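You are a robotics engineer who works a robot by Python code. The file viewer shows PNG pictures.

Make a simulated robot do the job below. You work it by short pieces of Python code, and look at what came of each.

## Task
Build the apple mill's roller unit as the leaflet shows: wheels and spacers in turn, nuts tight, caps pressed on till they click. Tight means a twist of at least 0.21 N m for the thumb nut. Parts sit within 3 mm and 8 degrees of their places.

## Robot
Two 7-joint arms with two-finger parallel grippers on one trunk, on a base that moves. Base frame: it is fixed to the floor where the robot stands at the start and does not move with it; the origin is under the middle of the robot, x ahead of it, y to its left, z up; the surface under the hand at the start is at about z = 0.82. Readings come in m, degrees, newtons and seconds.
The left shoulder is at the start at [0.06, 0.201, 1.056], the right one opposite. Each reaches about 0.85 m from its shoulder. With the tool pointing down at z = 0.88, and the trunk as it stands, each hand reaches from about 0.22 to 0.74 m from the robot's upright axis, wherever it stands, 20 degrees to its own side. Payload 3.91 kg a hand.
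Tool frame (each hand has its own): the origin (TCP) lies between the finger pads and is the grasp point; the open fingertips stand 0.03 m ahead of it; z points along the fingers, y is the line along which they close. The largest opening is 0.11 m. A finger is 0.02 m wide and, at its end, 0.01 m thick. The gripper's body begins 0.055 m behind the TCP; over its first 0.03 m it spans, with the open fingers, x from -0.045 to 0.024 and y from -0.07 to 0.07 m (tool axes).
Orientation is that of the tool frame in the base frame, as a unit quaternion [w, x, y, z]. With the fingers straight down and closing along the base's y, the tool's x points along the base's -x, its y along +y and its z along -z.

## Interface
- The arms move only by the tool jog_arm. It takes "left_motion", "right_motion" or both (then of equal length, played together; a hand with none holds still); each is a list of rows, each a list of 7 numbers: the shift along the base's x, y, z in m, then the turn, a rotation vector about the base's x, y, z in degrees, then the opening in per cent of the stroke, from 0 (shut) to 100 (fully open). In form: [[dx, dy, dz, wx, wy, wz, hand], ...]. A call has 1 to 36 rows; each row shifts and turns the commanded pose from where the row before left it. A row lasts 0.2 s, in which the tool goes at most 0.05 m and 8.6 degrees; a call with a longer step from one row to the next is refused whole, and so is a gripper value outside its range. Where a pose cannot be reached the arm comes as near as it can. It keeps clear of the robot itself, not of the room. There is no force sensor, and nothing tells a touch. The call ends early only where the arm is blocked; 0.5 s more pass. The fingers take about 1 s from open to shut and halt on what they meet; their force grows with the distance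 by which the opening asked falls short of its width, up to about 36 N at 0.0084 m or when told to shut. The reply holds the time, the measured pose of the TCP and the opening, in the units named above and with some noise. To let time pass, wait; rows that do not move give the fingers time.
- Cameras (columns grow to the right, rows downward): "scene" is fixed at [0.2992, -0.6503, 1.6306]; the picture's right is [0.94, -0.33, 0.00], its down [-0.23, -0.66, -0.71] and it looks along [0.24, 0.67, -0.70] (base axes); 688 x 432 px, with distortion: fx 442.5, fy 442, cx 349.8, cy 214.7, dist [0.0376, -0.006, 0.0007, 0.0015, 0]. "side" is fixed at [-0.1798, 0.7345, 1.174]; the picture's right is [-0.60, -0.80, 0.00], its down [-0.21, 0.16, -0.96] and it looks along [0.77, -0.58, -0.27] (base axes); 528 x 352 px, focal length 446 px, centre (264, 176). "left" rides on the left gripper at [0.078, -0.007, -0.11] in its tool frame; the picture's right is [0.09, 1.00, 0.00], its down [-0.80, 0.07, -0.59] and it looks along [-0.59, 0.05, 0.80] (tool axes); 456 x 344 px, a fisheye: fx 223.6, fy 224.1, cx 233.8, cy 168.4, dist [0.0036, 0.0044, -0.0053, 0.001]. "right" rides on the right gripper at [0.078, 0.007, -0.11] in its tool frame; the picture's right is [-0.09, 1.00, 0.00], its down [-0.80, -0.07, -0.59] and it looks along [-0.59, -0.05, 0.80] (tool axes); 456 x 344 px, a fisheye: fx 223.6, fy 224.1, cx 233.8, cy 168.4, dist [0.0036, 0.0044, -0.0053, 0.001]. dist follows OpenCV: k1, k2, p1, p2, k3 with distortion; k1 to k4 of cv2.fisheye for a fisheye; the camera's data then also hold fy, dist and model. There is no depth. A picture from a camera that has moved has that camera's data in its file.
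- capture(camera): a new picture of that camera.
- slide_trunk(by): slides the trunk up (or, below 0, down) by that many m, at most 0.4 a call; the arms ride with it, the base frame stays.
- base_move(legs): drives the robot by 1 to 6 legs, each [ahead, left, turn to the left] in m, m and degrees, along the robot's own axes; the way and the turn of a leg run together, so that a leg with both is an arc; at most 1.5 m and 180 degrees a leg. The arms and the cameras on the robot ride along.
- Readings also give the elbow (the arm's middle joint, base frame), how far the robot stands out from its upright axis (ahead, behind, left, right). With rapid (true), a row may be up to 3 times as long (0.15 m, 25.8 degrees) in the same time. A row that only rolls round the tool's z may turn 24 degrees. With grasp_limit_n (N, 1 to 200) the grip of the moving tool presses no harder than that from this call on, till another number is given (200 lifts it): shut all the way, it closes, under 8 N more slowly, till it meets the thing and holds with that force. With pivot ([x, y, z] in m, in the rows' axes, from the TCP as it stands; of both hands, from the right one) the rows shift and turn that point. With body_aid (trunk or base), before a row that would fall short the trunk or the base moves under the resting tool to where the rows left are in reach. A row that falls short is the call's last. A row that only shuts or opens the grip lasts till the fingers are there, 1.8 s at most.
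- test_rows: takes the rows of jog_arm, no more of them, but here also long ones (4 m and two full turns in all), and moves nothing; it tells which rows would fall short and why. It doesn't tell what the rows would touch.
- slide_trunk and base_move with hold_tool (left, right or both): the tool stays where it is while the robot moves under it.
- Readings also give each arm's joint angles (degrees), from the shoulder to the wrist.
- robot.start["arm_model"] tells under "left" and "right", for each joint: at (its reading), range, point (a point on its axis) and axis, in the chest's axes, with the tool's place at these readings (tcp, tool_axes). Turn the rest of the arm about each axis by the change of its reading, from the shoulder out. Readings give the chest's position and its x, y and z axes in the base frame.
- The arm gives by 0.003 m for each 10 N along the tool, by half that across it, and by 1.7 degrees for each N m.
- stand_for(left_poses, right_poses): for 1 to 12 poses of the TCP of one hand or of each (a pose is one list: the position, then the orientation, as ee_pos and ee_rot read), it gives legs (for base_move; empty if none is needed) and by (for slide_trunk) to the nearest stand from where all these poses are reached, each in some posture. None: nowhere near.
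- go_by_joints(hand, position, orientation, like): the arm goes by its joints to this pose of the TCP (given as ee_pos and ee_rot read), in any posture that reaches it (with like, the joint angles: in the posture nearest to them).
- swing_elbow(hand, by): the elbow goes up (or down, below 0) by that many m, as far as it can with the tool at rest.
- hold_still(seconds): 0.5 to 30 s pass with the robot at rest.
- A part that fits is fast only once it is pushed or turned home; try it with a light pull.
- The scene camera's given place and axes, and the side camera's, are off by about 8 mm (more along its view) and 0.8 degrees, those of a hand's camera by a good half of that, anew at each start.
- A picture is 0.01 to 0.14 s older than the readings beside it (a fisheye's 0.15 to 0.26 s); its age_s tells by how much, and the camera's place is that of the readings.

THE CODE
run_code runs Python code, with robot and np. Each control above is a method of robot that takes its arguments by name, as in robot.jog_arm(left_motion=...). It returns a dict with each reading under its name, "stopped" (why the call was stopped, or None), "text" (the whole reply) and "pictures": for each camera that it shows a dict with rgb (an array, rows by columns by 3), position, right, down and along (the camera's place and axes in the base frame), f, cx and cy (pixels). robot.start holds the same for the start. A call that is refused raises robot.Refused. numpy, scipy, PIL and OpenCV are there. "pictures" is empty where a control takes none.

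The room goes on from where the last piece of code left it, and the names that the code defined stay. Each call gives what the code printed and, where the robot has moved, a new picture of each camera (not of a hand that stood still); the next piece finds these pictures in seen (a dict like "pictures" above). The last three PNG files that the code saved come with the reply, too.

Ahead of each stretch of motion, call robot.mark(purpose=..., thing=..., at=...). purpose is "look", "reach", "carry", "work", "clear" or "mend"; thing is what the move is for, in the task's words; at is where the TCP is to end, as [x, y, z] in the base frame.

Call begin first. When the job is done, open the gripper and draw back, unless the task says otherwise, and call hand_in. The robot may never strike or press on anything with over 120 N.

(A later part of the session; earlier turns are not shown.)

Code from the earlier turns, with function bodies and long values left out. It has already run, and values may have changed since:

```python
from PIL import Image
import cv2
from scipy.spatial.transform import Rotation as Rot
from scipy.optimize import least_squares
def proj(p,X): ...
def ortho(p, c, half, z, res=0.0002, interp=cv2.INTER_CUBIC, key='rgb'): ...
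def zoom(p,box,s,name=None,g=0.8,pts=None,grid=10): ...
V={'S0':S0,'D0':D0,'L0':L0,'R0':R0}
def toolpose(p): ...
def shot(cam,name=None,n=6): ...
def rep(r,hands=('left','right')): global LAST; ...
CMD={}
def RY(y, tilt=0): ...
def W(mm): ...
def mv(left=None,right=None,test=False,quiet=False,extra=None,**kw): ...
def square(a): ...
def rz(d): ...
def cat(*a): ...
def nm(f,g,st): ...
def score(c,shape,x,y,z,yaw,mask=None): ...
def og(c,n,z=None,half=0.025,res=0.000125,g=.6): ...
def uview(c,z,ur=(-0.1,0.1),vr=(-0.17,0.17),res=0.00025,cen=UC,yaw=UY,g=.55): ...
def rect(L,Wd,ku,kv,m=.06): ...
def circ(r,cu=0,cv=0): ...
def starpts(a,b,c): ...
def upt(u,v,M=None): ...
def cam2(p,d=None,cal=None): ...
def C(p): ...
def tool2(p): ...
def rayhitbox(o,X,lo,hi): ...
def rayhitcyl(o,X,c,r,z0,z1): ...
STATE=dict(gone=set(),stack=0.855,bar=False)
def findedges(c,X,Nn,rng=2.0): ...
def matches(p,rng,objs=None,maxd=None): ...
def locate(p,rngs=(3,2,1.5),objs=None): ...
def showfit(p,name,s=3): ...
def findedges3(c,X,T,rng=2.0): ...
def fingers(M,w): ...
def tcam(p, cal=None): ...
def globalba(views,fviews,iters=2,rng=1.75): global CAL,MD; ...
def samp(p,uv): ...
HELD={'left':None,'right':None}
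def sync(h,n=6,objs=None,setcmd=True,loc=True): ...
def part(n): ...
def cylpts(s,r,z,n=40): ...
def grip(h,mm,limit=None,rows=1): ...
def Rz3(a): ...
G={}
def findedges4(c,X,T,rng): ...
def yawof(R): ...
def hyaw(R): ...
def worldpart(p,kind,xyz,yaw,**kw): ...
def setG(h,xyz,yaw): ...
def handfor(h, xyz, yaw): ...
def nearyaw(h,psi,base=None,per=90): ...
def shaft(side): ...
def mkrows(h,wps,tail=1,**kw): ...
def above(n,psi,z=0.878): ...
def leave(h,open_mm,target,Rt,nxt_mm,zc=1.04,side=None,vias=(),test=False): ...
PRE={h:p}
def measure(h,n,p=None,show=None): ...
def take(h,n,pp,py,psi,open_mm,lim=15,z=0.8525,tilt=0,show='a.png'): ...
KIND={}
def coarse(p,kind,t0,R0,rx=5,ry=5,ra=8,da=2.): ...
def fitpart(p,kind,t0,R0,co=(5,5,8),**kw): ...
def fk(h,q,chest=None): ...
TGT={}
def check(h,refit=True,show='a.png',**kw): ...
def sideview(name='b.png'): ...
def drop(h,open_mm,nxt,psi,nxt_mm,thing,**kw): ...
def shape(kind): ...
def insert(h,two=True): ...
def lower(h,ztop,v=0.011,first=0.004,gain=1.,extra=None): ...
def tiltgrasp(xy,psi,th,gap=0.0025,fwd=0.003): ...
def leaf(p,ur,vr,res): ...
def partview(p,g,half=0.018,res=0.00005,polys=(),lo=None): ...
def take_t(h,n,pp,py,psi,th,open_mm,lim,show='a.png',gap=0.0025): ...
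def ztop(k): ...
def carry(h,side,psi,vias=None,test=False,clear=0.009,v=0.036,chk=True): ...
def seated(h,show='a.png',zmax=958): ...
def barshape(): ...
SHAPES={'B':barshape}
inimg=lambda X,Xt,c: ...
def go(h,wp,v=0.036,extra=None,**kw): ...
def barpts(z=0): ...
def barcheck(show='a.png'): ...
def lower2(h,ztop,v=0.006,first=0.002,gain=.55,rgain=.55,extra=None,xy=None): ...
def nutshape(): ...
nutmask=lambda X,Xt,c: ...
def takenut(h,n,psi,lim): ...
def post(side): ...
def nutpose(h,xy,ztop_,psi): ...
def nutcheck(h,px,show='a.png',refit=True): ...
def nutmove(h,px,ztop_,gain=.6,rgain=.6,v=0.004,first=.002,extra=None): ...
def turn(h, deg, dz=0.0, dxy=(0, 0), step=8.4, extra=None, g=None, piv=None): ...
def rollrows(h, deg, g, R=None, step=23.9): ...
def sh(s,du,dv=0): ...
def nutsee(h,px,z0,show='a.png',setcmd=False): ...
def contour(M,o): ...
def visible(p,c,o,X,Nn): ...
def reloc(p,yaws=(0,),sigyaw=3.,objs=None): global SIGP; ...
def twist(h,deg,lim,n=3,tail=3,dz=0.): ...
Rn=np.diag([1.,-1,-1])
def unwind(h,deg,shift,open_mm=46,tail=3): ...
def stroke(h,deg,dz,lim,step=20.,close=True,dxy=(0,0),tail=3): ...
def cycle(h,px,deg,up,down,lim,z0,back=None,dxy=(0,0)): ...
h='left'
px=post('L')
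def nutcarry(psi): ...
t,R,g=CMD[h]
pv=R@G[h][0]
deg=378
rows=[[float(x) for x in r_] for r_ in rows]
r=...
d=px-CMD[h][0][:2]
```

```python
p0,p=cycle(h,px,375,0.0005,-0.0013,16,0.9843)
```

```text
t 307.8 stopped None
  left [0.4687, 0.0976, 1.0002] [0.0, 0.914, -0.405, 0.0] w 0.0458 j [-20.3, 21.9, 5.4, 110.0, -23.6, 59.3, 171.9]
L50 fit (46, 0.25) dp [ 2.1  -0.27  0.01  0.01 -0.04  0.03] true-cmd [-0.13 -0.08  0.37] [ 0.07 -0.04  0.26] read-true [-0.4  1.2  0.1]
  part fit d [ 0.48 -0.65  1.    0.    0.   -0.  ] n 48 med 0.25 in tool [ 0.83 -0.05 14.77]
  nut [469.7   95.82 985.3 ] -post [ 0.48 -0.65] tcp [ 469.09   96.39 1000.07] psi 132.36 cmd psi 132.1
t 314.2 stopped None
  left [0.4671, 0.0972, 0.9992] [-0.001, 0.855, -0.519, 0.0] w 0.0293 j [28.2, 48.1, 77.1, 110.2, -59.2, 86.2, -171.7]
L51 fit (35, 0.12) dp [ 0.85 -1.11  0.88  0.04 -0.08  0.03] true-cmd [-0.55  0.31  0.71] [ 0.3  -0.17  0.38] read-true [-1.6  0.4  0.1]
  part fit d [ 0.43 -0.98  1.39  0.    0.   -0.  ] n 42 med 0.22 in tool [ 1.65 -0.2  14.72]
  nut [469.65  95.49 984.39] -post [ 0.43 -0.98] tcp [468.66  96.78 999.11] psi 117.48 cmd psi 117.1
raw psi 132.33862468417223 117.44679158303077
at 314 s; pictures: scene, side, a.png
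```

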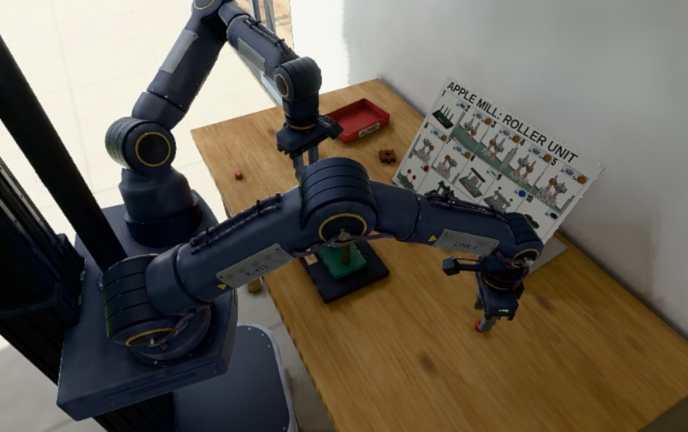

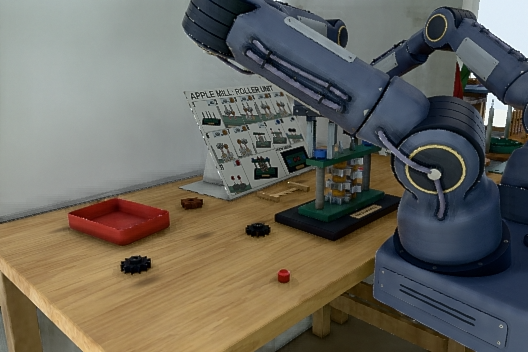

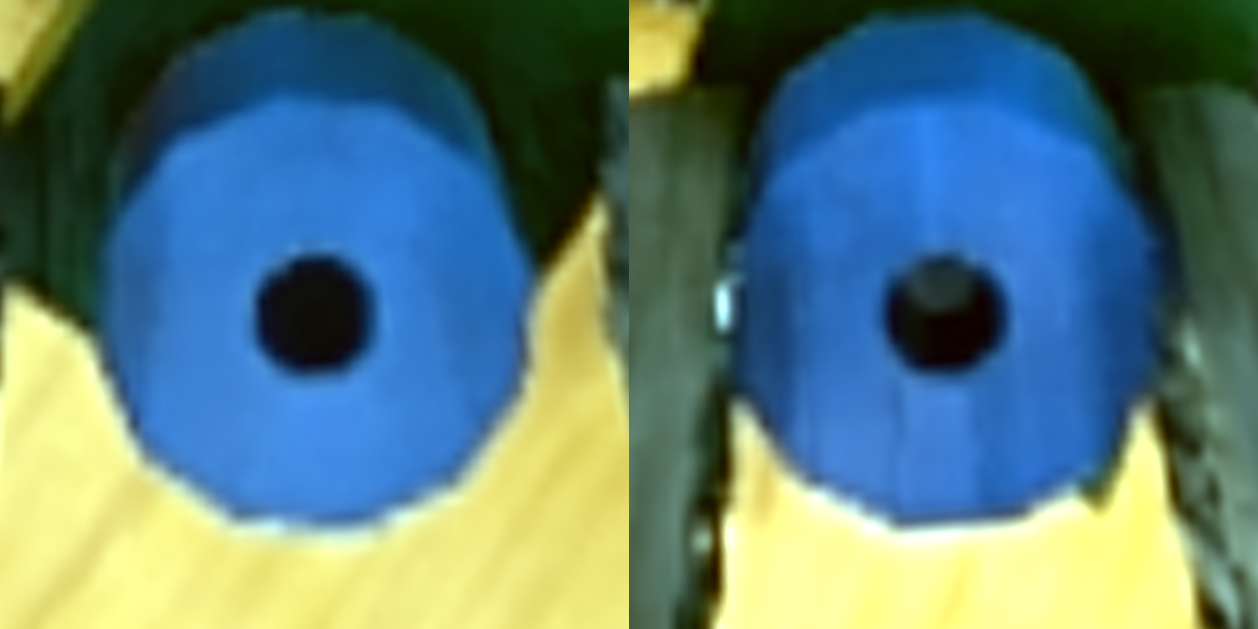

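```python
robot.mark(purpose='work',thing='thumb nut on the left post (tighten)',at=[float(px[0]),float(px[1]),0.999])
unwind(h,150,[0,0,0.0005])
p0,pp0=nutsee(h,px,0.983,show=None)
stroke(h,105,-0.0005,16,step=12)
p,pp=nutsee(h,px,0.983,show=None); print('raw psi',hyaw(toolpose(p0)[1]),hyaw(toolpose(p)[1]))
ims=[]
for q,x in ((p0,pp0),(p,pp)):
    t,R=tool2(q); ims.append(partview(q,(R.T@(x-t),Rn),half=0.022,res=0.00007))
Image.fromarray(np.hstack(ims)).save('a.png')
```

```text
t 317.2 stopped None
  left [0.4687, 0.096, 1.0015] [-0.002, 0.722, 0.692, -0.003] w 0.0466 j [13.5, 30.2, 49.3, 109.7, -42.0, 69.4, -36.1]
L52 fit (39, 0.14) dp [ 1.11  0.84 -0.86  0.06 -0.04 -0.04] true-cmd [-0.07  0.72  1.01] [-0.01  0.33  0.48] read-true [-0.4 -1.2  1.6]
  part fit d [-0.34  1.04 -0.12 -0.    0.    0.  ] n 49 med 0.24 in tool [ 0.32 -0.19 17.03]
  nut [468.88  97.52 982.88] -post [-0.34  1.04] tcp [469.15  97.19 999.91] psi -92.42 cmd psi -92.9
t 321.2 stopped None
  left [0.4672, 0.0966, 0.9989] [-0.002, 0.988, -0.153, -0.001] w 0.0293 j [25.1, 41.8, 69.4, 110.0, -54.1, 80.1, -130.9]
L53 fit (75, 0.38) dp [ 0.56  0.48 -0.33  0.14  0.13 -0.18] true-cmd [-0.54 -0.24  0.71] [0.37 0.18 0.2 ] read-true [-1.5  0.4 -0.2]
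  part fit d [ 0.95 -0.27  1.23  0.    0.    0.  ] n 40 med 0.23 in tool [ 1.5  -0.34 14.87]
  nut [470.16  96.2  984.23] -post [ 0.95 -0.27] tcp [468.68  96.23 999.11] psi 162.3 cmd psi 162.1
raw psi -92.38059329655295 162.484180729488
at 321 s; pictures: scene, left, side, a.png
```

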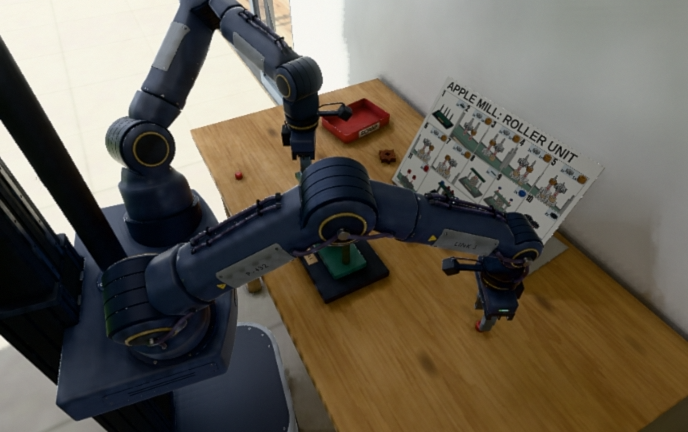

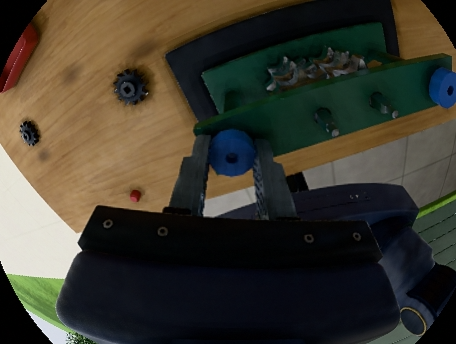

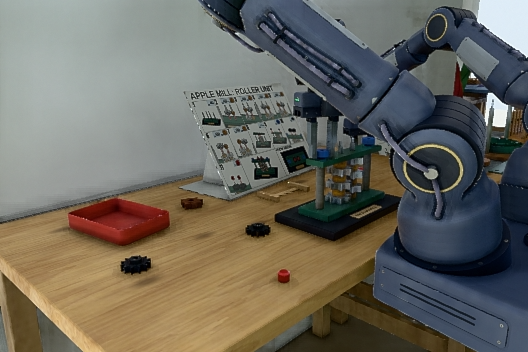

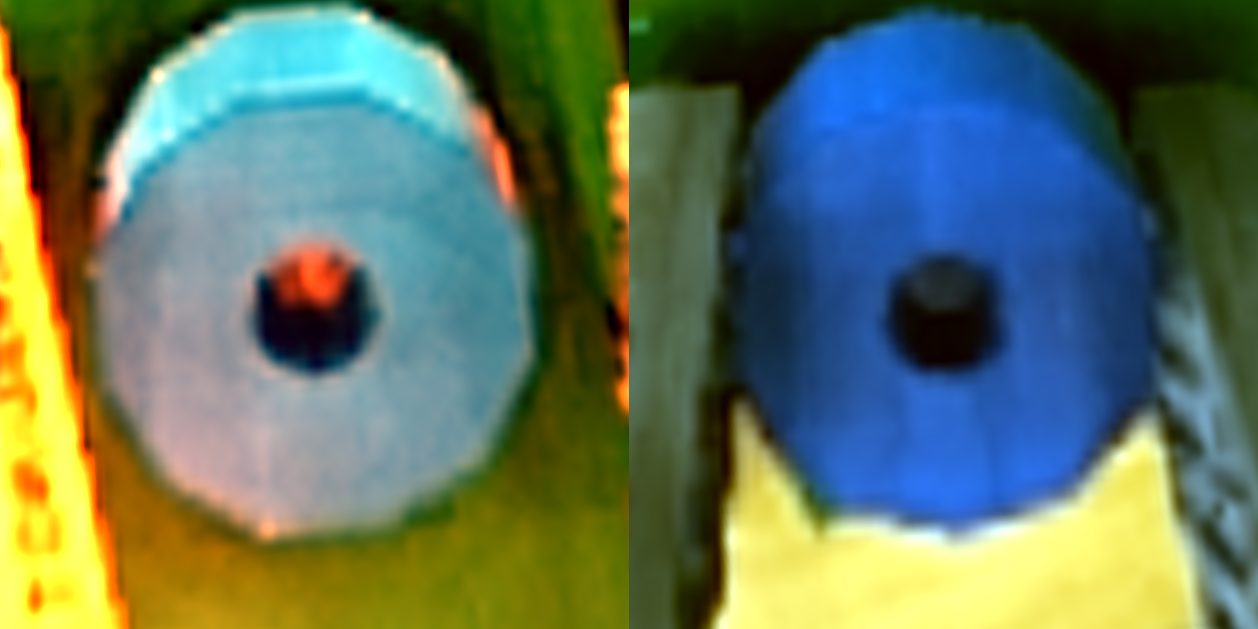

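```python
q0=p
r=twist(h,11,20,n=4)
p,pp=nutsee(h,px,0.983,show=None); print('raw psi',hyaw(toolpose(p)[1]),'commanded 151.0')
ims=[partview(q,(np.array([0.0013,-0.0002,0.0152]),Rn),half=0.022,res=0.00007) for q in (q0,p)]
Image.fromarray(np.hstack(ims)).save('a.png')
```

```text
t 322.7 stopped None
  left [0.4685, 0.0956, 0.999] [0.0, 0.971, -0.239, 0.002] w 0.0293 j [26.2, 42.8, 71.1, 110.3, -55.2, 80.8, -140.2]
L54 fit (59, 0.25) dp [ 1.45 -0.83 -1.81 -0.03  0.19 -0.11] true-cmd [0.22 0.08 0.4 ] [-0.07  0.07  1.17] read-true [-0.9 -1.   0.2]
  part fit d [0.36 0.16 0.36 0.   0.   0.  ] n 41 med 0.25 in tool [ 0.09 -0.16 15.44]
  nut [469.58  96.63 983.36] -post [0.36 0.16] tcp [469.44  96.55 998.8 ] psi 152.27 cmd psi 151.1
raw psi 152.38030144595373 commanded 151.0
at 323 s; pictures: scene, left, side, a.png
```

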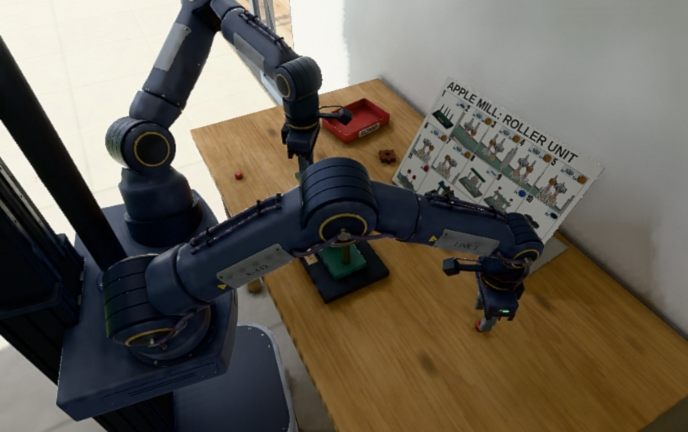

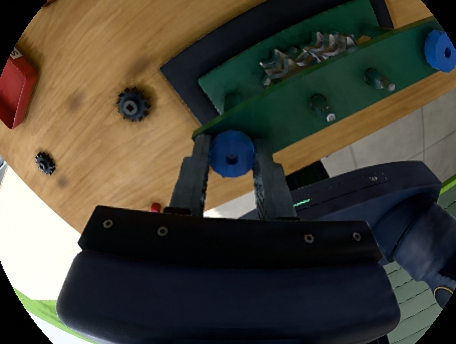

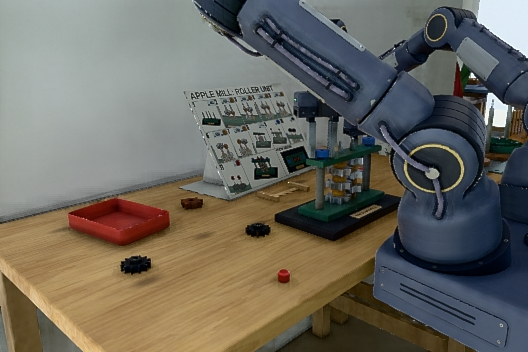

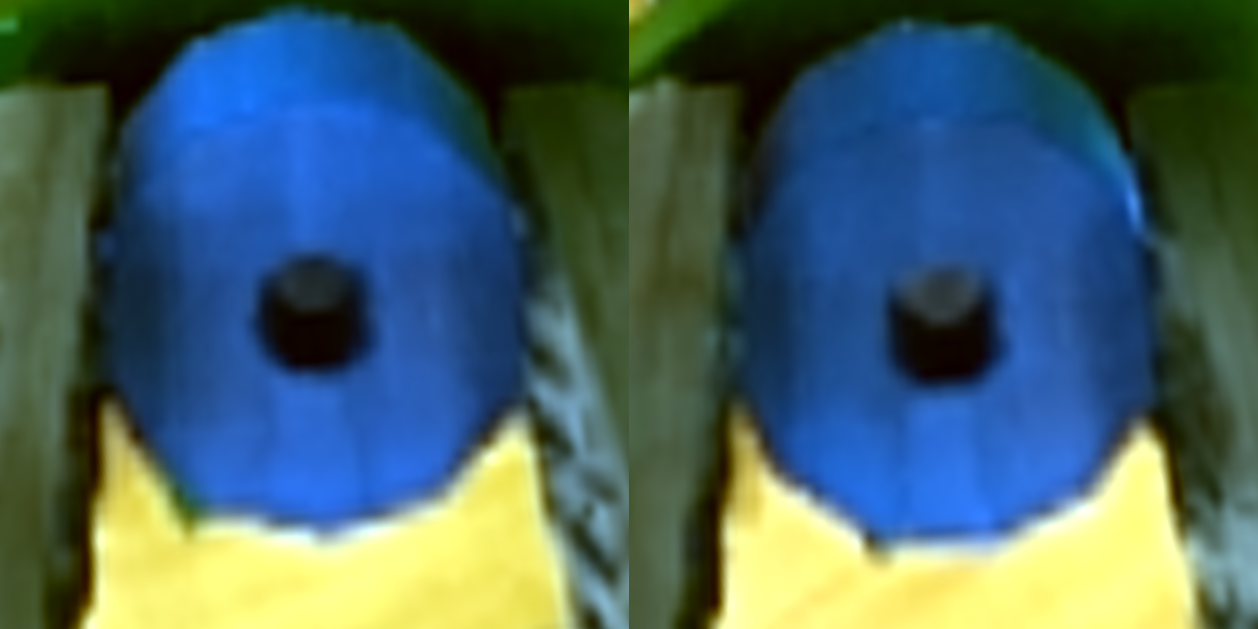

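```python
def bestviews(xy,z,k=6):
    out=[]
    for n,q in V.items():
        if q.get('cam') not in('left','right'): continue
        c=C(q); X=np.array([[xy[0],xy[1],z]]); uv=proj(c,X)[0]; d=np.linalg.norm(X[0]-c['position'])
        if (X[0]-c['position'])@c['along']<0.05 or not(15<uv[0]<440 and 15<uv[1]<195): continue
        if 170<uv[0]<300 and uv[1]>125: continue
        out.append((round(d,3),n,uv.round().astype(int).tolist(),round(np.degrees(np.arcsin((c['position'][2]-z)/d)))))
    return sorted(out)[:k]
g2=np.array([0.511,0.228]); g1=np.array([0.514,0.486])
print(bestviews(g2,.835,14)); print(bestviews(g1,.835,8))
def orthoN(q,xy,half,z,res):
    c=C(q); c=dict(c); c['f32']=q['f32']; im=ortho(c,xy,half,z,res=res,key='f32'); a,b=np.percentile(im,[1,60]); return (np.clip((im-a)/(b-a+1e-6),0,1)**.7*255).astype(np.uint8)
ns=[b[1] for b in bestviews(g2,.835,40)]
ns=[n for n in ns if n in('L53','L54','L45','L42','L52')]+ns[:3]
ims=[cv2.putText(orthoN(V[n],g2,0.033,0.838,0.00018).copy(),n,(5,20),0,.6,(255,0,0),2) for n in ns[:8]]
while len(ims)<8: ims.append(ims[0]*0)
Image.fromarray(np.vstack([np.hstack(ims[:4]),np.hstack(ims[4:])])).save('a.png')
D=shot('side','D3',n=24); zoom(D,(235,212,282,246),22,'b.png',g=.5); zoom(D,(112,248,160,282),22,'c.png',g=.5)
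```

```text
[(np.float64(0.191), 'L23', [65, 136], 41), (np.float64(0.208), 'L22', [78, 126], 46), (np.float64(0.209), 'L21', [77, 126], 45), (np.float64(0.226), 'L10', [121, 183], 42), (np.float64(0.227), 'L9', [120, 184], 41), (np.float64(0.263), 'R4', [419, 188], 30), (np.float64(0.273), 'R3', [409, 175], 34), (np.float64(0.313), 'L53', [128, 89], 60), (np.float64(0.319), 'L54', [131, 107], 58), (np.float64(0.332), 'L50', [145, 135], 55), (np.float64(0.333), 'L44', [143, 130], 56), (np.float64(0.333), 'L48', [146, 135], 55), (np.float64(0.337), 'L46', [146, 134], 56), (np.float64(0.339), 'L49', [161, 152], 53)]
[(np.float64(0.232), 'L33', [114, 188], 40), (np.float64(0.232), 'L4', [394, 190], 33), (np.float64(0.265), 'L2', [364, 155], 45), (np.float64(0.265), 'L3', [365, 155], 45), (np.float64(0.346), 'L38', [391, 28], 52), (np.float64(0.346), 'L39', [391, 28], 52), (np.float64(0.492), 'L53', [26, 135], 33), (np.float64(0.503), 'L54', [42, 166], 33)]
at 323 s; pictures: a.png, b.png, c.png
```

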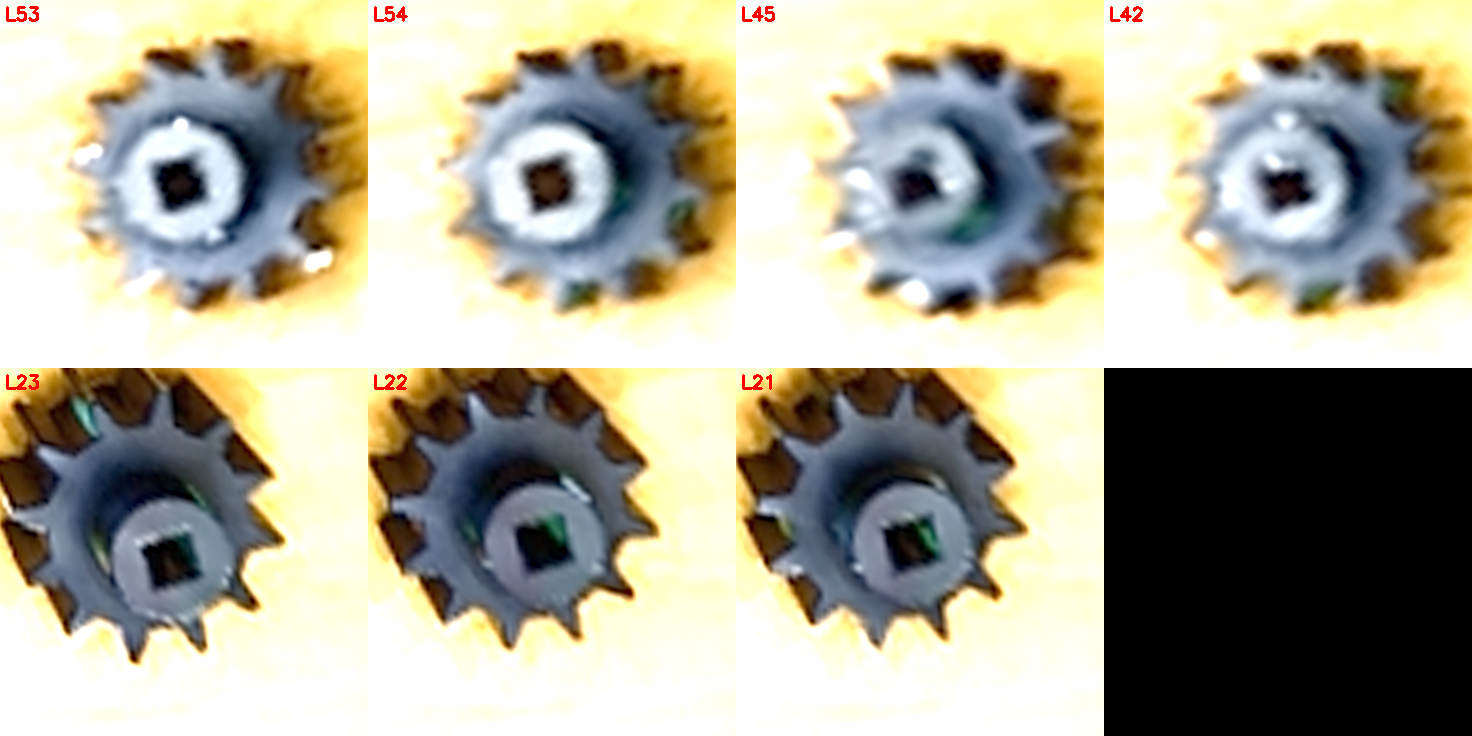

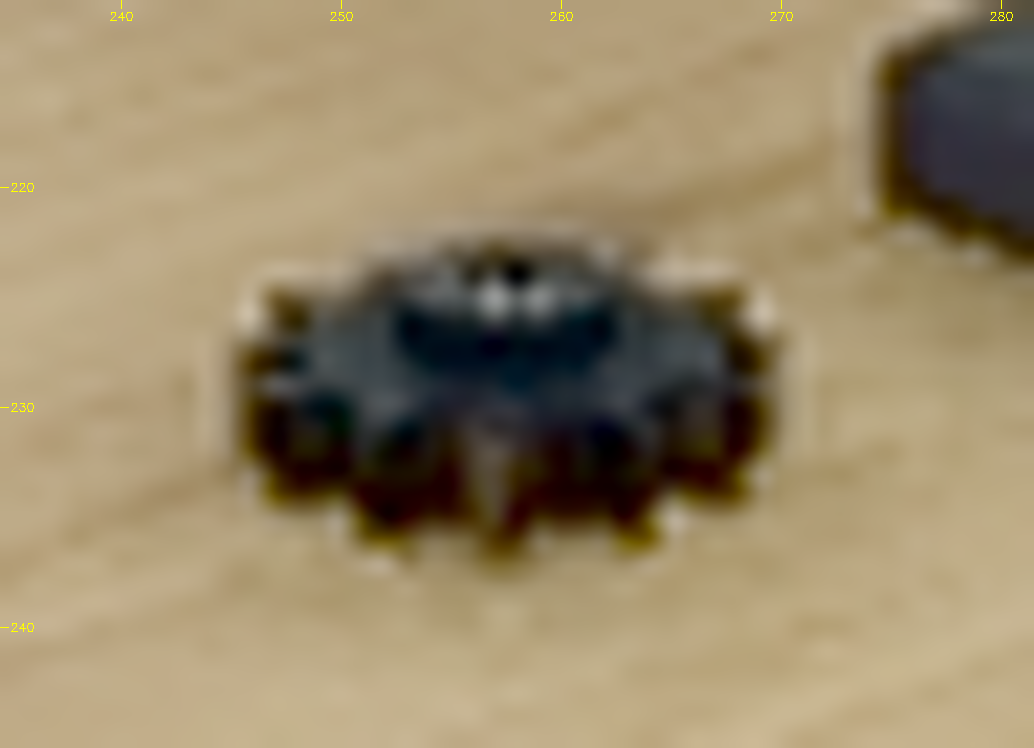

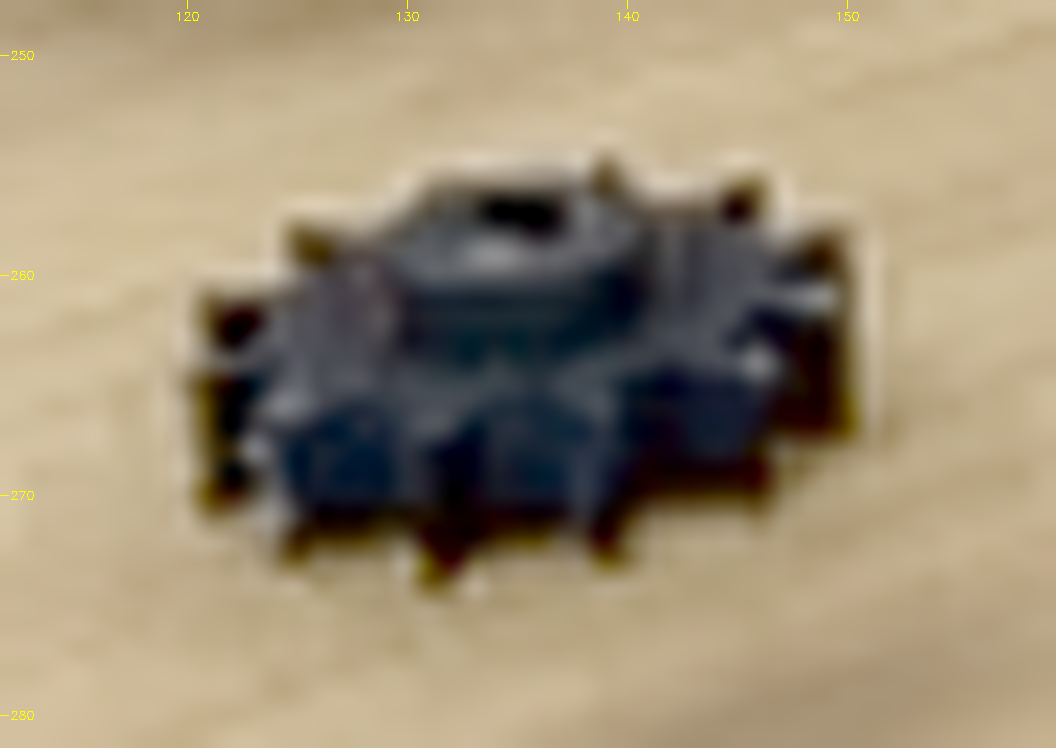

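```python
GM=dict(Rt=25.,Rr=18.5,hw=2.3,tw=0.3,ph=7.5,dz=8.,hole=8.6,Rh=11.)
def gearpts(m):
    X=[];T=[];lab=[]
    for k in range(12):
        Q=rz(m['ph']+30*k)
        for s in (1,-1):
            a=np.array([np.sqrt(m['Rr']**2-m['hw']**2),s*m['hw']]);b=np.array([m['Rt'],s*m['tw']]);d=(b-a)/np.linalg.norm(b-a)
            for f in (.25,.55): X.append(np.r_[Q@(a+f*(b-a)),-m['dz']]);T.append(np.r_[Q@d,0]);lab.append(0)
        Q=rz(m['ph']+30*k+15); X.append(np.r_[Q@[m['Rr'],0],-m['dz']]);T.append(np.r_[Q@[0,1],0]);lab.append(1)
    for k in range(4):
        Q=rz(90*k)
        for f in np.linspace(-.3,.3,5): X.append(np.r_[Q@[m['hole']/2,f*m['hole']],0]);T.append(np.r_[Q@[0,1],0]);lab.append(2)
    for k in range(24):
        Q=rz(15*k); X.append(np.r_[Q@[m['Rh'],0],0]);T.append(np.r_[Q@[0,1],0]);lab.append(3)
    return np.array(X)/1e3,np.array(T),np.array(lab)
def gearfit(views,pose,m,free=('Rt','Rr','hw','ph','dz','hole','Rh'),rngs=(2,1.5,1.25,1.25)):
    m=dict(m); x=np.r_[pose,[m[k] for k in free],np.zeros(2*len(views))]; x0=x.copy(); nf=4+len(free)
    def pts(x,i):
        mm=dict(m); mm.update(zip(free,x[4:nf])); X,T,l=gearpts(mm); R=Rz3(x[3]); return X@R.T+np.r_[x[:2]+x[nf+2*i:nf+2*i+2],x[2]]/1e3,T@R.T,l
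    cs=[C(V[n]) for n in views]
    for rng in rngs:
        Es=[findedges4(c,*pts(x,i)[:2],rng) for i,c in enumerate(cs)]
        def f(x):
            o=[]
            for i,c in enumerate(cs):
                E,Nn,Wt=Es[i]; r=((proj(c,pts(x,i)[0])-E)*Nn).sum(1)/.3; o.append(Wt*np.sign(r)*np.sqrt(np.log1p(r*r)+1e-12))
            return np.concatenate(o+[x[nf:]/.7,(x[4:nf]-x0[4:nf])/2])
        x=least_squares(f,x,max_nfev=25).x
    m.update(zip(free,x[4:nf])); print(x[:4].round(2),{k:round(float(v),2) for k,v in m.items()},x[nf:].round(1),'cost',round(float(np.mean(f(x)**2)),3))
    ims=[]
    for i,n in enumerate(views):
        u=proj(cs[i],pts(x,i)[0]); c0=u.mean(0).round().astype(int); ims.append(zoom(V[n],(c0[0]-34,c0[1]-34,c0[0]+34,c0[1]+34),7,g=.5,pts=u,grid=0))
    return x,m,ims
xg,gm,ims=gearfit(['L21','L22','L23','L53','L54','L42'],[511,228.3,837.2,17],dict(GM,ph=-22.5+0),rngs=(2.5,2,1.5,1.25))
xg2,gm2,ims2=gearfit(['L21','L22','L23','L53','L54','L42'],[511,228.3,837.2,17],dict(GM,ph=-7.5),rngs=(2.5,2,1.5,1.25))
Image.fromarray(np.vstack([np.hstack(ims[:3]),np.hstack(ims[3:])])).save('a.png')
```

```text
[510.99 229.16 837.62  15.65] {'Rt': 26.24, 'Rr': 19.06, 'hw': 2.44, 'tw': 0.3, 'ph': -21.97, 'dz': 6.04, 'hole': 9.24, 'Rh': 10.64} [ 1.   0.   0.9  0.  -1.9  0.8  0.  -0.4 -0.1 -0.4  0.1 -0.1] cost 0.498
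[510.84 229.08 837.46  18.83] {'Rt': 22.34, 'Rr': 18.8, 'hw': 5.26, 'tw': 0.3, 'ph': -1.15, 'dz': 7.41, 'hole': 9.2, 'Rh': 10.67} [ 0.9 -0.1  0.9  0.  -2.   0.8  0.1 -0.2  0.1 -0.4 -0.1 -0.1] cost 0.579
at 323 s; pictures: a.png
```

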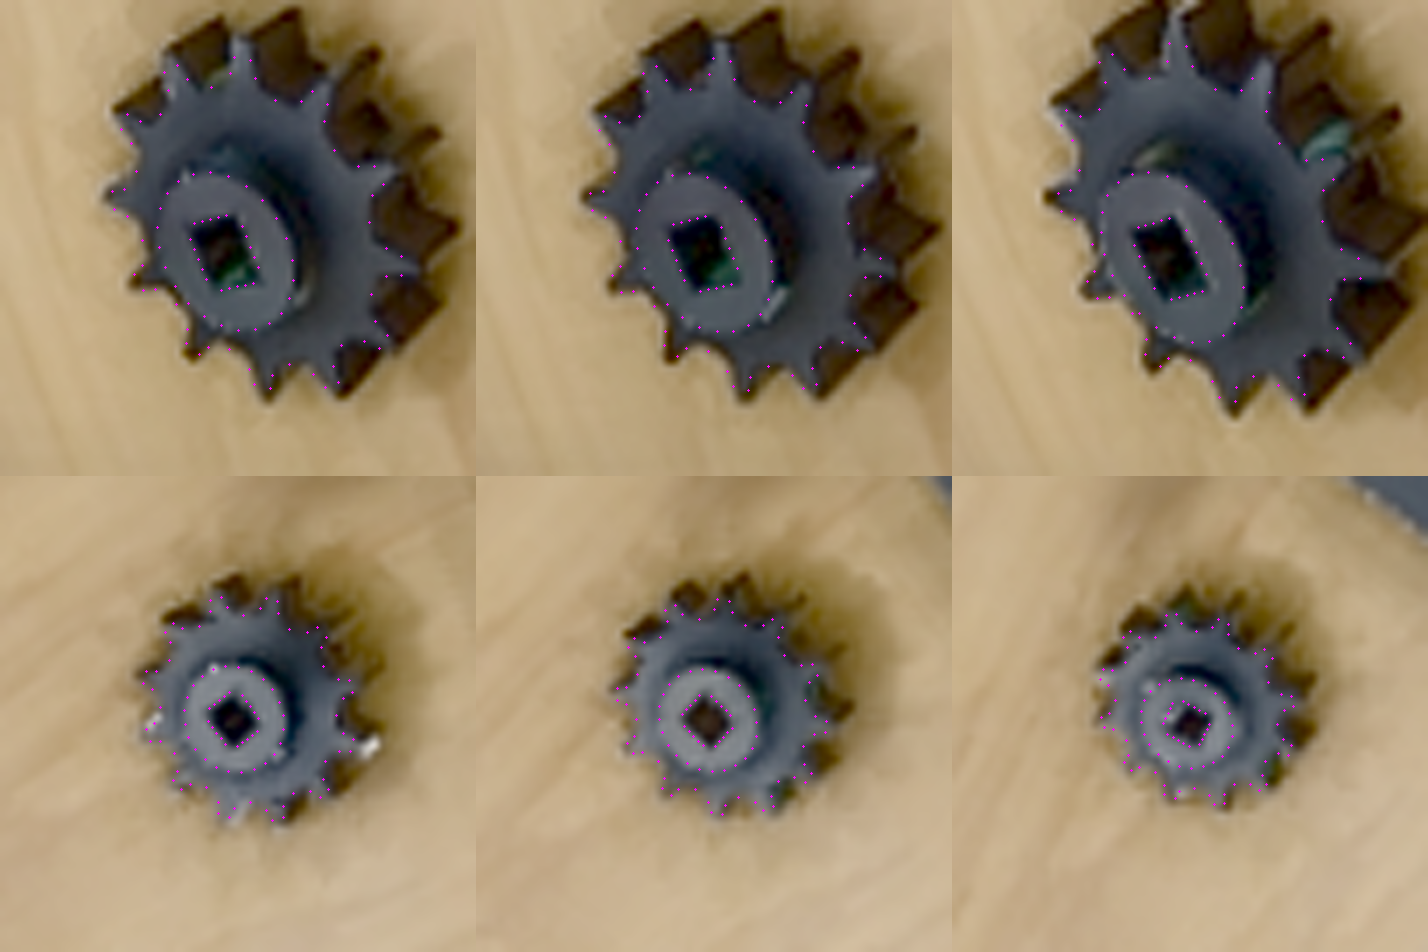

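```python
GM=dict(Rt=26.1,Rr=19.0,hw=2.44,tw=0.3,ph=7.5,dz=6.1,hole=9.2,Rh=10.7)
SHAPES['G']=lambda: gearpts(GM)[:2]
robot.mark(purpose='clear',thing='thumb nut on the left post',at=[float(px[0]),float(px[1]),1.03])
grip(h,44); HELD[h]=None
CMD[h][1]=RY(151.1)
p0=CMD[h][0]; g2=np.array([0.511,0.2291]); psi=-81.3
lw=[(np.r_[p0[:2],1.028],RY(157),None),(np.r_[p0[:2]+[0.008,0.035],1.042],RY(185),W(52)),(np.r_[0.503,0.205,1.01],RY(238),W(64)),(np.r_[g2+[0,-0.002],0.935],RY(272),None),(np.r_[g2,0.882],RY(psi),None)]
robot.mark(purpose='reach',thing='gear',at=[0.511,0.229,0.882])
r=mv(left=lw,tail=2)
PRE[h]=p=sync(h,n=16)
pp,py=worldpart(p,'G',np.r_[g2,0.8374],16.2,co=(3,3,4),sig=(3,3,.5,.1,.1,5),show='a.png',half=.034); print(pp*1e3,py)
```

```text
t 323.5 stopped None
  left [0.4676, 0.0973, 0.9996] [0.001, 0.969, -0.246, 0.0] w 0.0442 j [26.2, 42.9, 71.3, 110.3, -55.2, 81.0, -140.9]
t 328.0 stopped None
  left [0.5078, 0.2296, 0.8831] [-0.001, 0.648, 0.762, 0.0] w 0.0634 j [32.1, 37.6, 38.8, 110.7, -55.9, 54.9, -39.6]
L55 fit (6, 0.19) dp [ 0.02 -0.13  0.12 -0.01  0.    0.  ] true-cmd [-1.05  0.13  0.47] [-0.02  0.24  0.73] read-true [-2.2  0.4  0.6]
  coarse [ 0.5 -0.2  0. ] 0.0
  part fit d [-0.11 -0.41 -0.   -0.01  0.    0.15] n 96 med 0.26 in tool [-0.86  1.66 45.06]
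[511.5429 228.6271 837.3975] 16.354183725688205
at 328 s; pictures: scene, left, side, a.png
```

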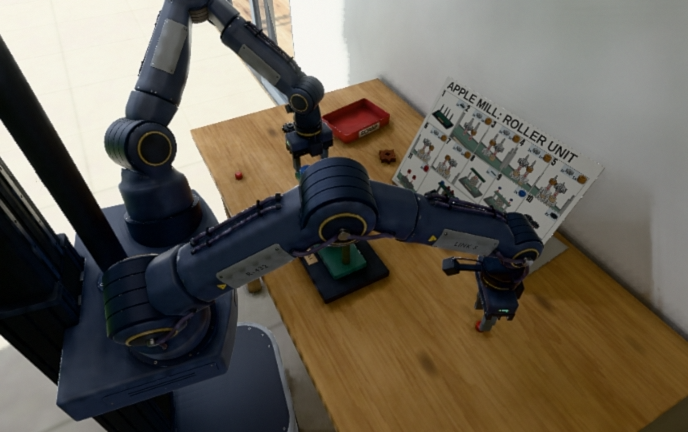

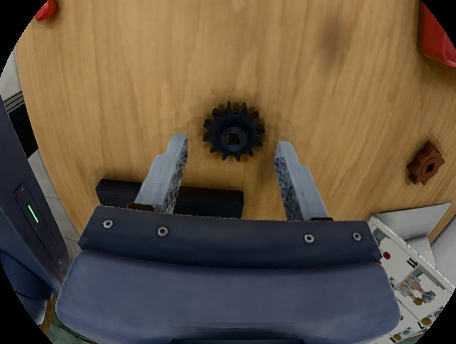

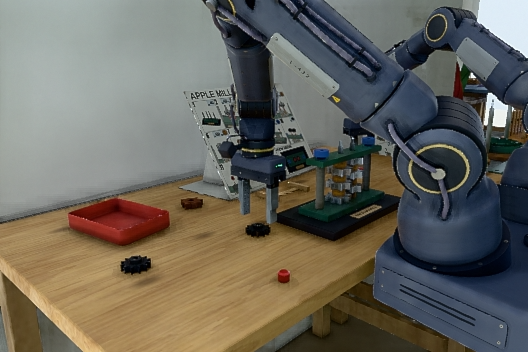

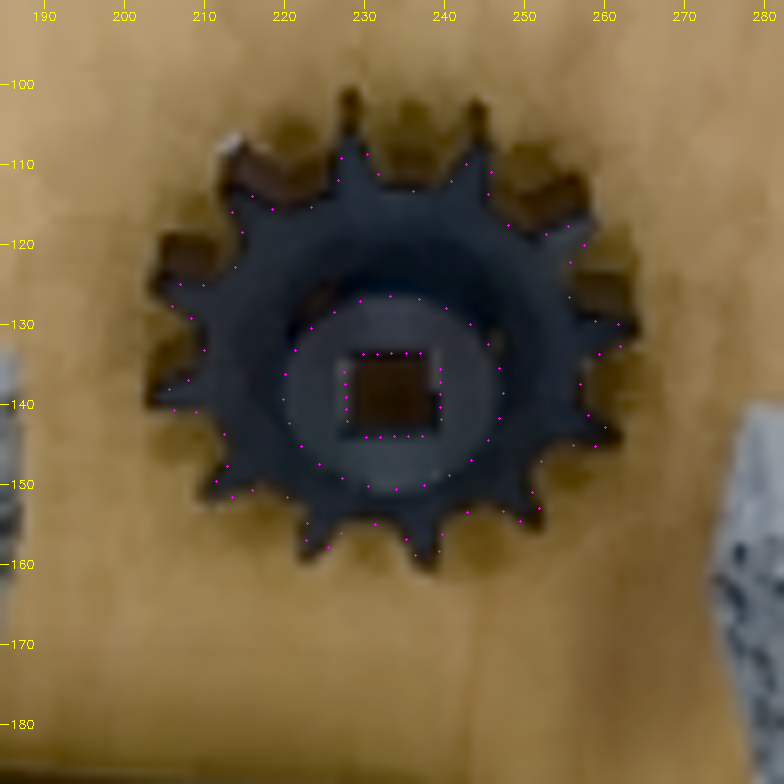

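```python
def takegear(h,pp,py,psi,lim=24,z=0.8516):
    robot.mark(purpose='reach',thing='gear',at=[float(pp[0]),float(pp[1]),z])
    mv(**{h:[(np.r_[pp[:2],z+.016],RY(psi),W(62)),(np.r_[pp[:2],z],RY(psi),W(62))]},v=0.02,smooth=0.008,quiet=True)
    r=robot.jog_arm(**{h+'_motion':[[0]*7,[0]*7]},grasp_limit_n=lim); CMD[h][2]=0.; rep(r,(h,))
    HELD[h]=((-.029,-.029,.012),(.029,.029,.035));KIND[h]='G'
    setG(h,pp,py);G[h]=(G[h][0]*[1,0,1],G[h][1])
    p=sync(h,setcmd=False,loc=False,n=16);G[h]=fitpart(p,'G',*G[h],co=(3,3,4),sig=(3,3,.8,.2,.2,5),show='a.png',half=.03)
    print('  in-hand yaw',(yawof(CMD[h][1]@G[h][1])-hyaw(CMD[h][1])), 'raw tcp',toolpose(p)[0]*1e3); return p
p=takegear(h,pp,py,py-7.5-90)
```

```text
t 331.6 stopped None
  left [0.5107, 0.2287, 0.852] [0.001, 0.652, 0.758, 0.001] w 0.0497 j [31.8, 42.2, 36.6, 110.9, -61.5, 51.9, -36.7]
L56 fit None dp [0. 0. 0. 0. 0. 0.] true-cmd [-0.39 -0.1   0.36] [ 0.05 -0.08 -0.24] read-true [-0.5  0.2  0. ]
  coarse [-0.2  0.5  0. ] 0.0
  part fit d [ 0.12  0.    0.11 -0.05  0.01  0.16] n 96 med 0.25 in tool [ 0.49 -0.14 14.09]
  in-hand yaw 97.65647311313663 raw tcp [511.1567 228.5232 851.9604]
at 332 s; pictures: scene, left, side, a.png
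```

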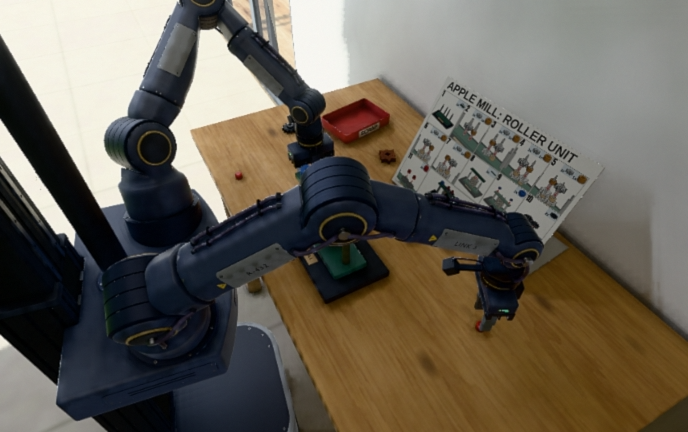

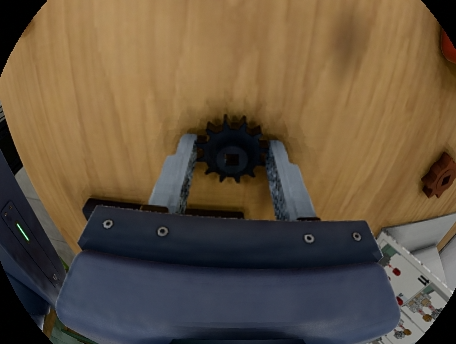

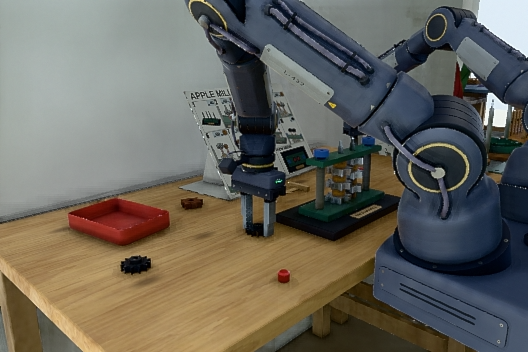

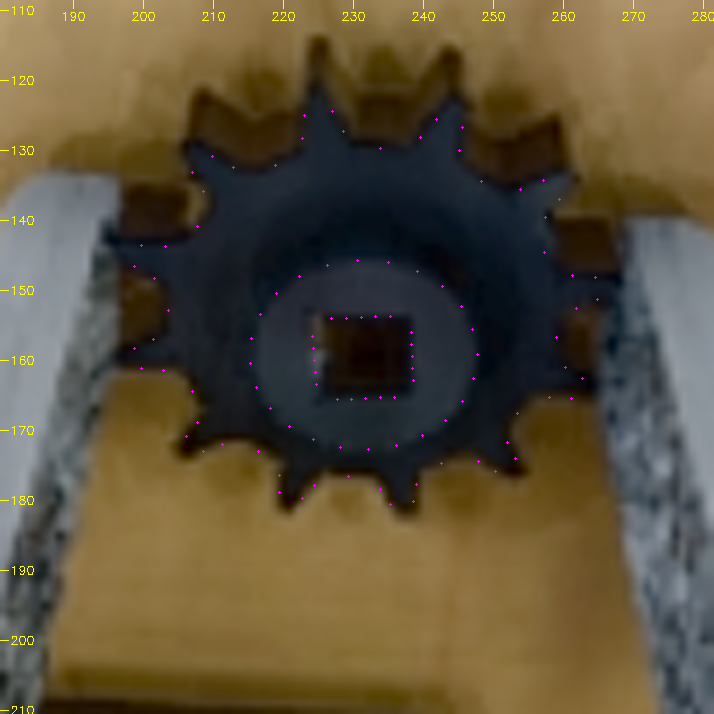

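```python
STATE['gone']|={'ptL','ptR'}
def gearcarry(h,side,vias,psi=-85):
    yw=nearyaw(h,psi); sx=shaft(side); pt,Rt=handfor(h,np.r_[sx,0.9922+0.018+0.008],yw); TGT[h]=(sx,yw); p0,R0=CMD[h][:2]
    wp=[(p0+[0,0,0.04],R0,None)]+[(np.array(v_),Rt,None) for v_ in vias]+[(pt+[0,0.012,0.011],Rt,None),(pt,Rt,None)]
    robot.mark(purpose='carry',thing='gear onto the '+('left' if side=='L' else 'right')+' shaft',at=[float(pt[0]),float(pt[1]),0.996])
    return go(h,wp,tail=3)
def gcheck(h,refit=True,show='a.png',n=12):
    p=sync(h,n=n); sx,yw=TGT[h]
    g=fitpart(p,'G',*G[h],co=None,rngs=(2.5,1.5,1.25),sig=(2,2,.4,.5,.5,4),show=show,half=.03)
    if refit: G[h]=g
    t,R=CMD[h][:2]; bot=t+R@(g[0]+g[1]@[0,0,-.018]); print('  top-shaft',((t+R@g[0]-np.r_[sx,0])*1e3).round(2),'bottom',((bot-np.r_[sx,0])*1e3).round(2),'yaw err',round((yawof(R@g[1])-yw+180)%360-180,2),'tilt',np.degrees((R@g[1])[:2,2]).round(2)); return p
r=gearcarry(h,'R',[(0.506,0.2,0.985),(0.497,0.14,1.045),(0.49,0.05,1.047)])
p=gcheck(h); showfit(p,'b.png')
```

```text
t 335.7 stopped None
  left [0.4872, -0.0169, 1.0318] [0.0, 0.698, 0.716, 0.002] w 0.0497 j [-5.8, 42.4, 48.0, 93.3, -44.3, 78.7, -21.0]
L57 fit (53, 0.14) dp [ 0.53 -1.32 -0.35  0.16  0.13  0.04] true-cmd [ 1.45 -0.41 -2.07] [ 0.16 -0.12 -0.02] read-true [-1.9  0.7  1.6]
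  part fit d [ 0.11 -0.07 -0.08 -0.05  0.26 -0.61] n 91 med 0.36 in tool [ 0.43 -0.02 14.18]
  top-shaft [   1.61   -0.42 1016.05] bottom [  1.56  -0.4  998.05] yaw err -0.62 tilt [ 0.14 -0.07]
at 336 s; pictures: scene, left, side, a.png, b.png
```

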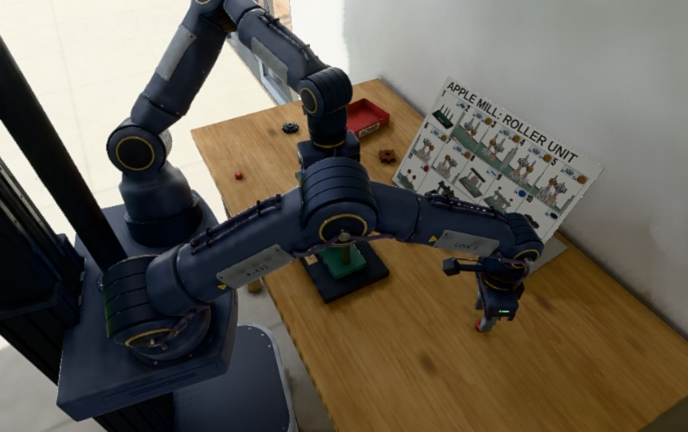

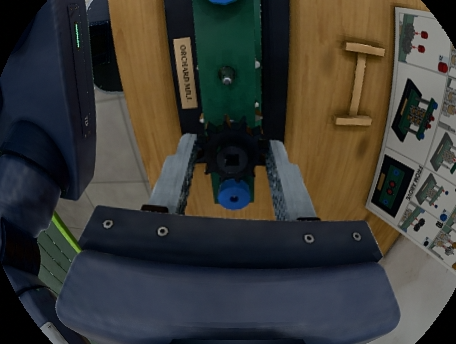

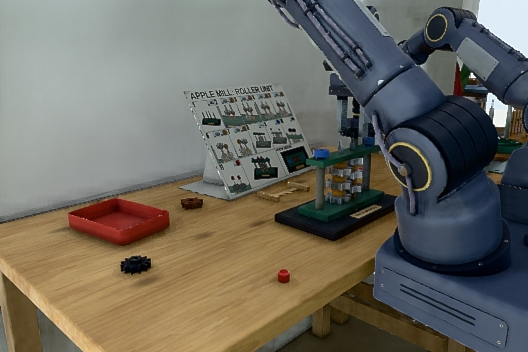

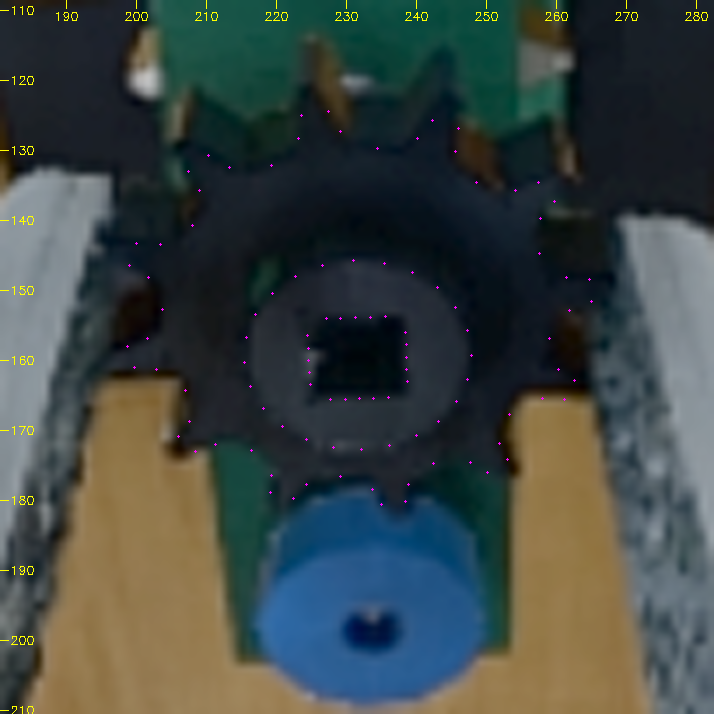

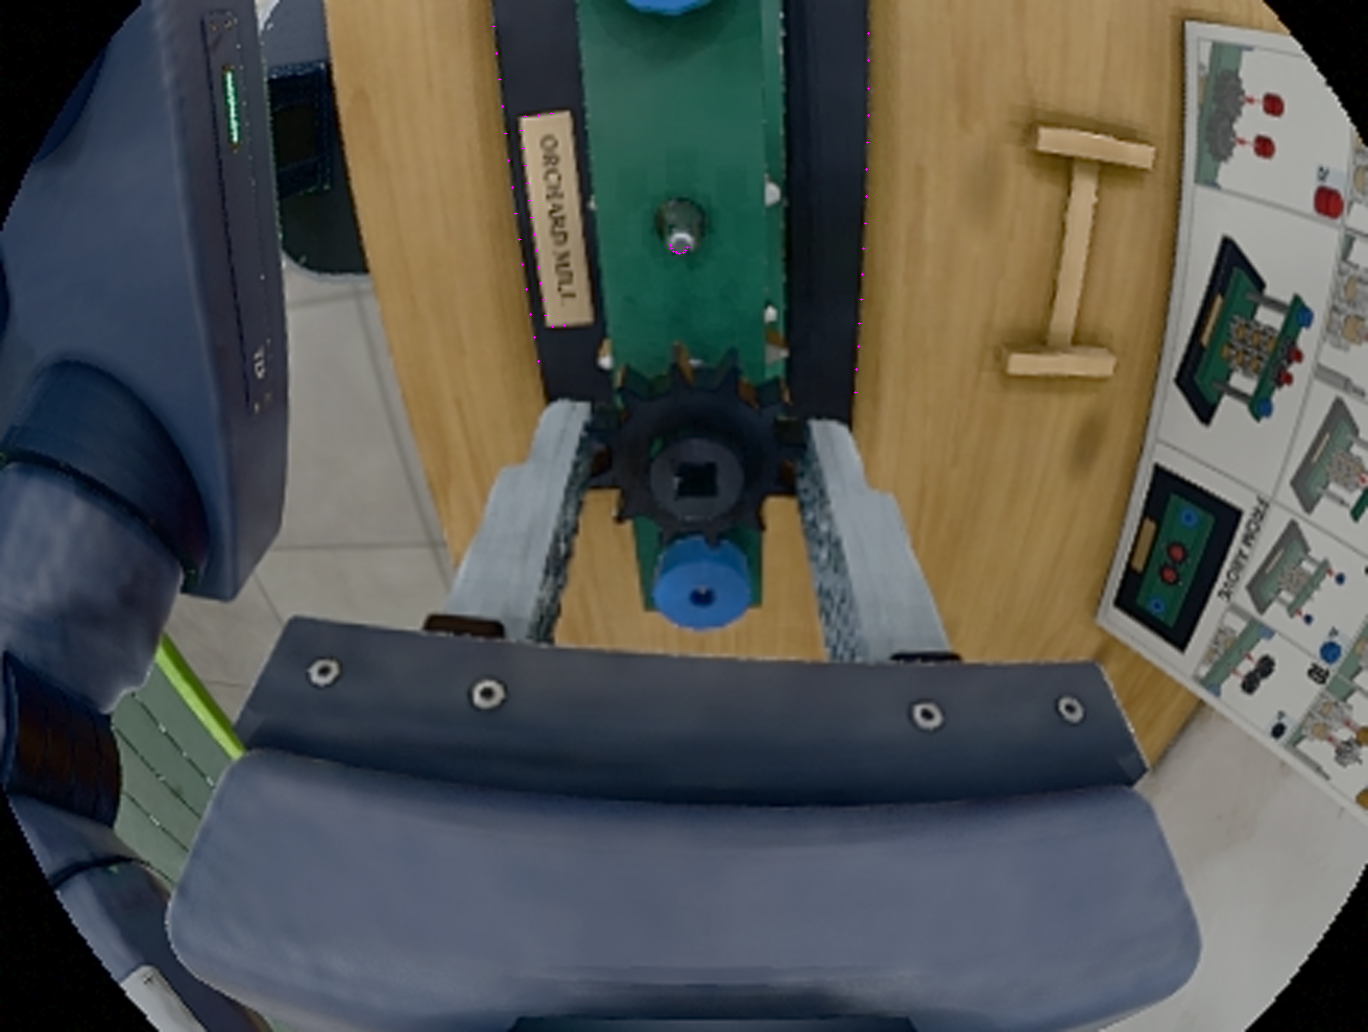

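```python
def glower(h,ztop,gain=.65,rgain=.55,v=0.005,first=0.002,tail=3):
    sx,yw=TGT[h]; t,R=CMD[h][:2]; cur=t+R@G[h][0]; xy=cur[:2]+gain*(sx-cur[:2])
    Rt=Rz3(yw)@G[h][1].T; Rt=Rot.from_rotvec(rgain*Rot.from_matrix(Rt@R.T).as_rotvec()).as_matrix()@R
    return mv(**{h:[(np.r_[xy,cur[2]-first]-Rt@G[h][0],Rt,None),(np.r_[xy,ztop]-Rt@G[h][0],Rt,None)]},v=v,smooth=0.002,tail=tail)
r=glower(h,1.002,gain=.7)
p=gcheck(h,refit=False)
```

```text
t 337.4 stopped None
  left [0.4857, -0.017, 1.0175] [0.0, 0.698, 0.716, 0.002] w 0.0497 j [-4.8, 43.5, 48.6, 95.2, -45.9, 77.2, -19.5]
L58 fit (52, 0.13) dp [-0.04 -0.08 -1.16  0.02 -0.11  0.09] true-cmd [-1.64  1.19  1.16] [-0.13 -0.12 -0.31] read-true [-0.6 -0.9  0.2]
  part fit d [ 0.11 -0.06 -0.07 -0.   -0.01  0.42] n 96 med 0.37 in tool [ 0.39  0.09 14.25]
  top-shaft [  -1.01    1.   1003.09] bottom [ -0.99   0.97 985.09] yaw err -0.16 tilt [-0.07  0.1 ]
at 337 s; pictures: scene, left, side, a.png
```

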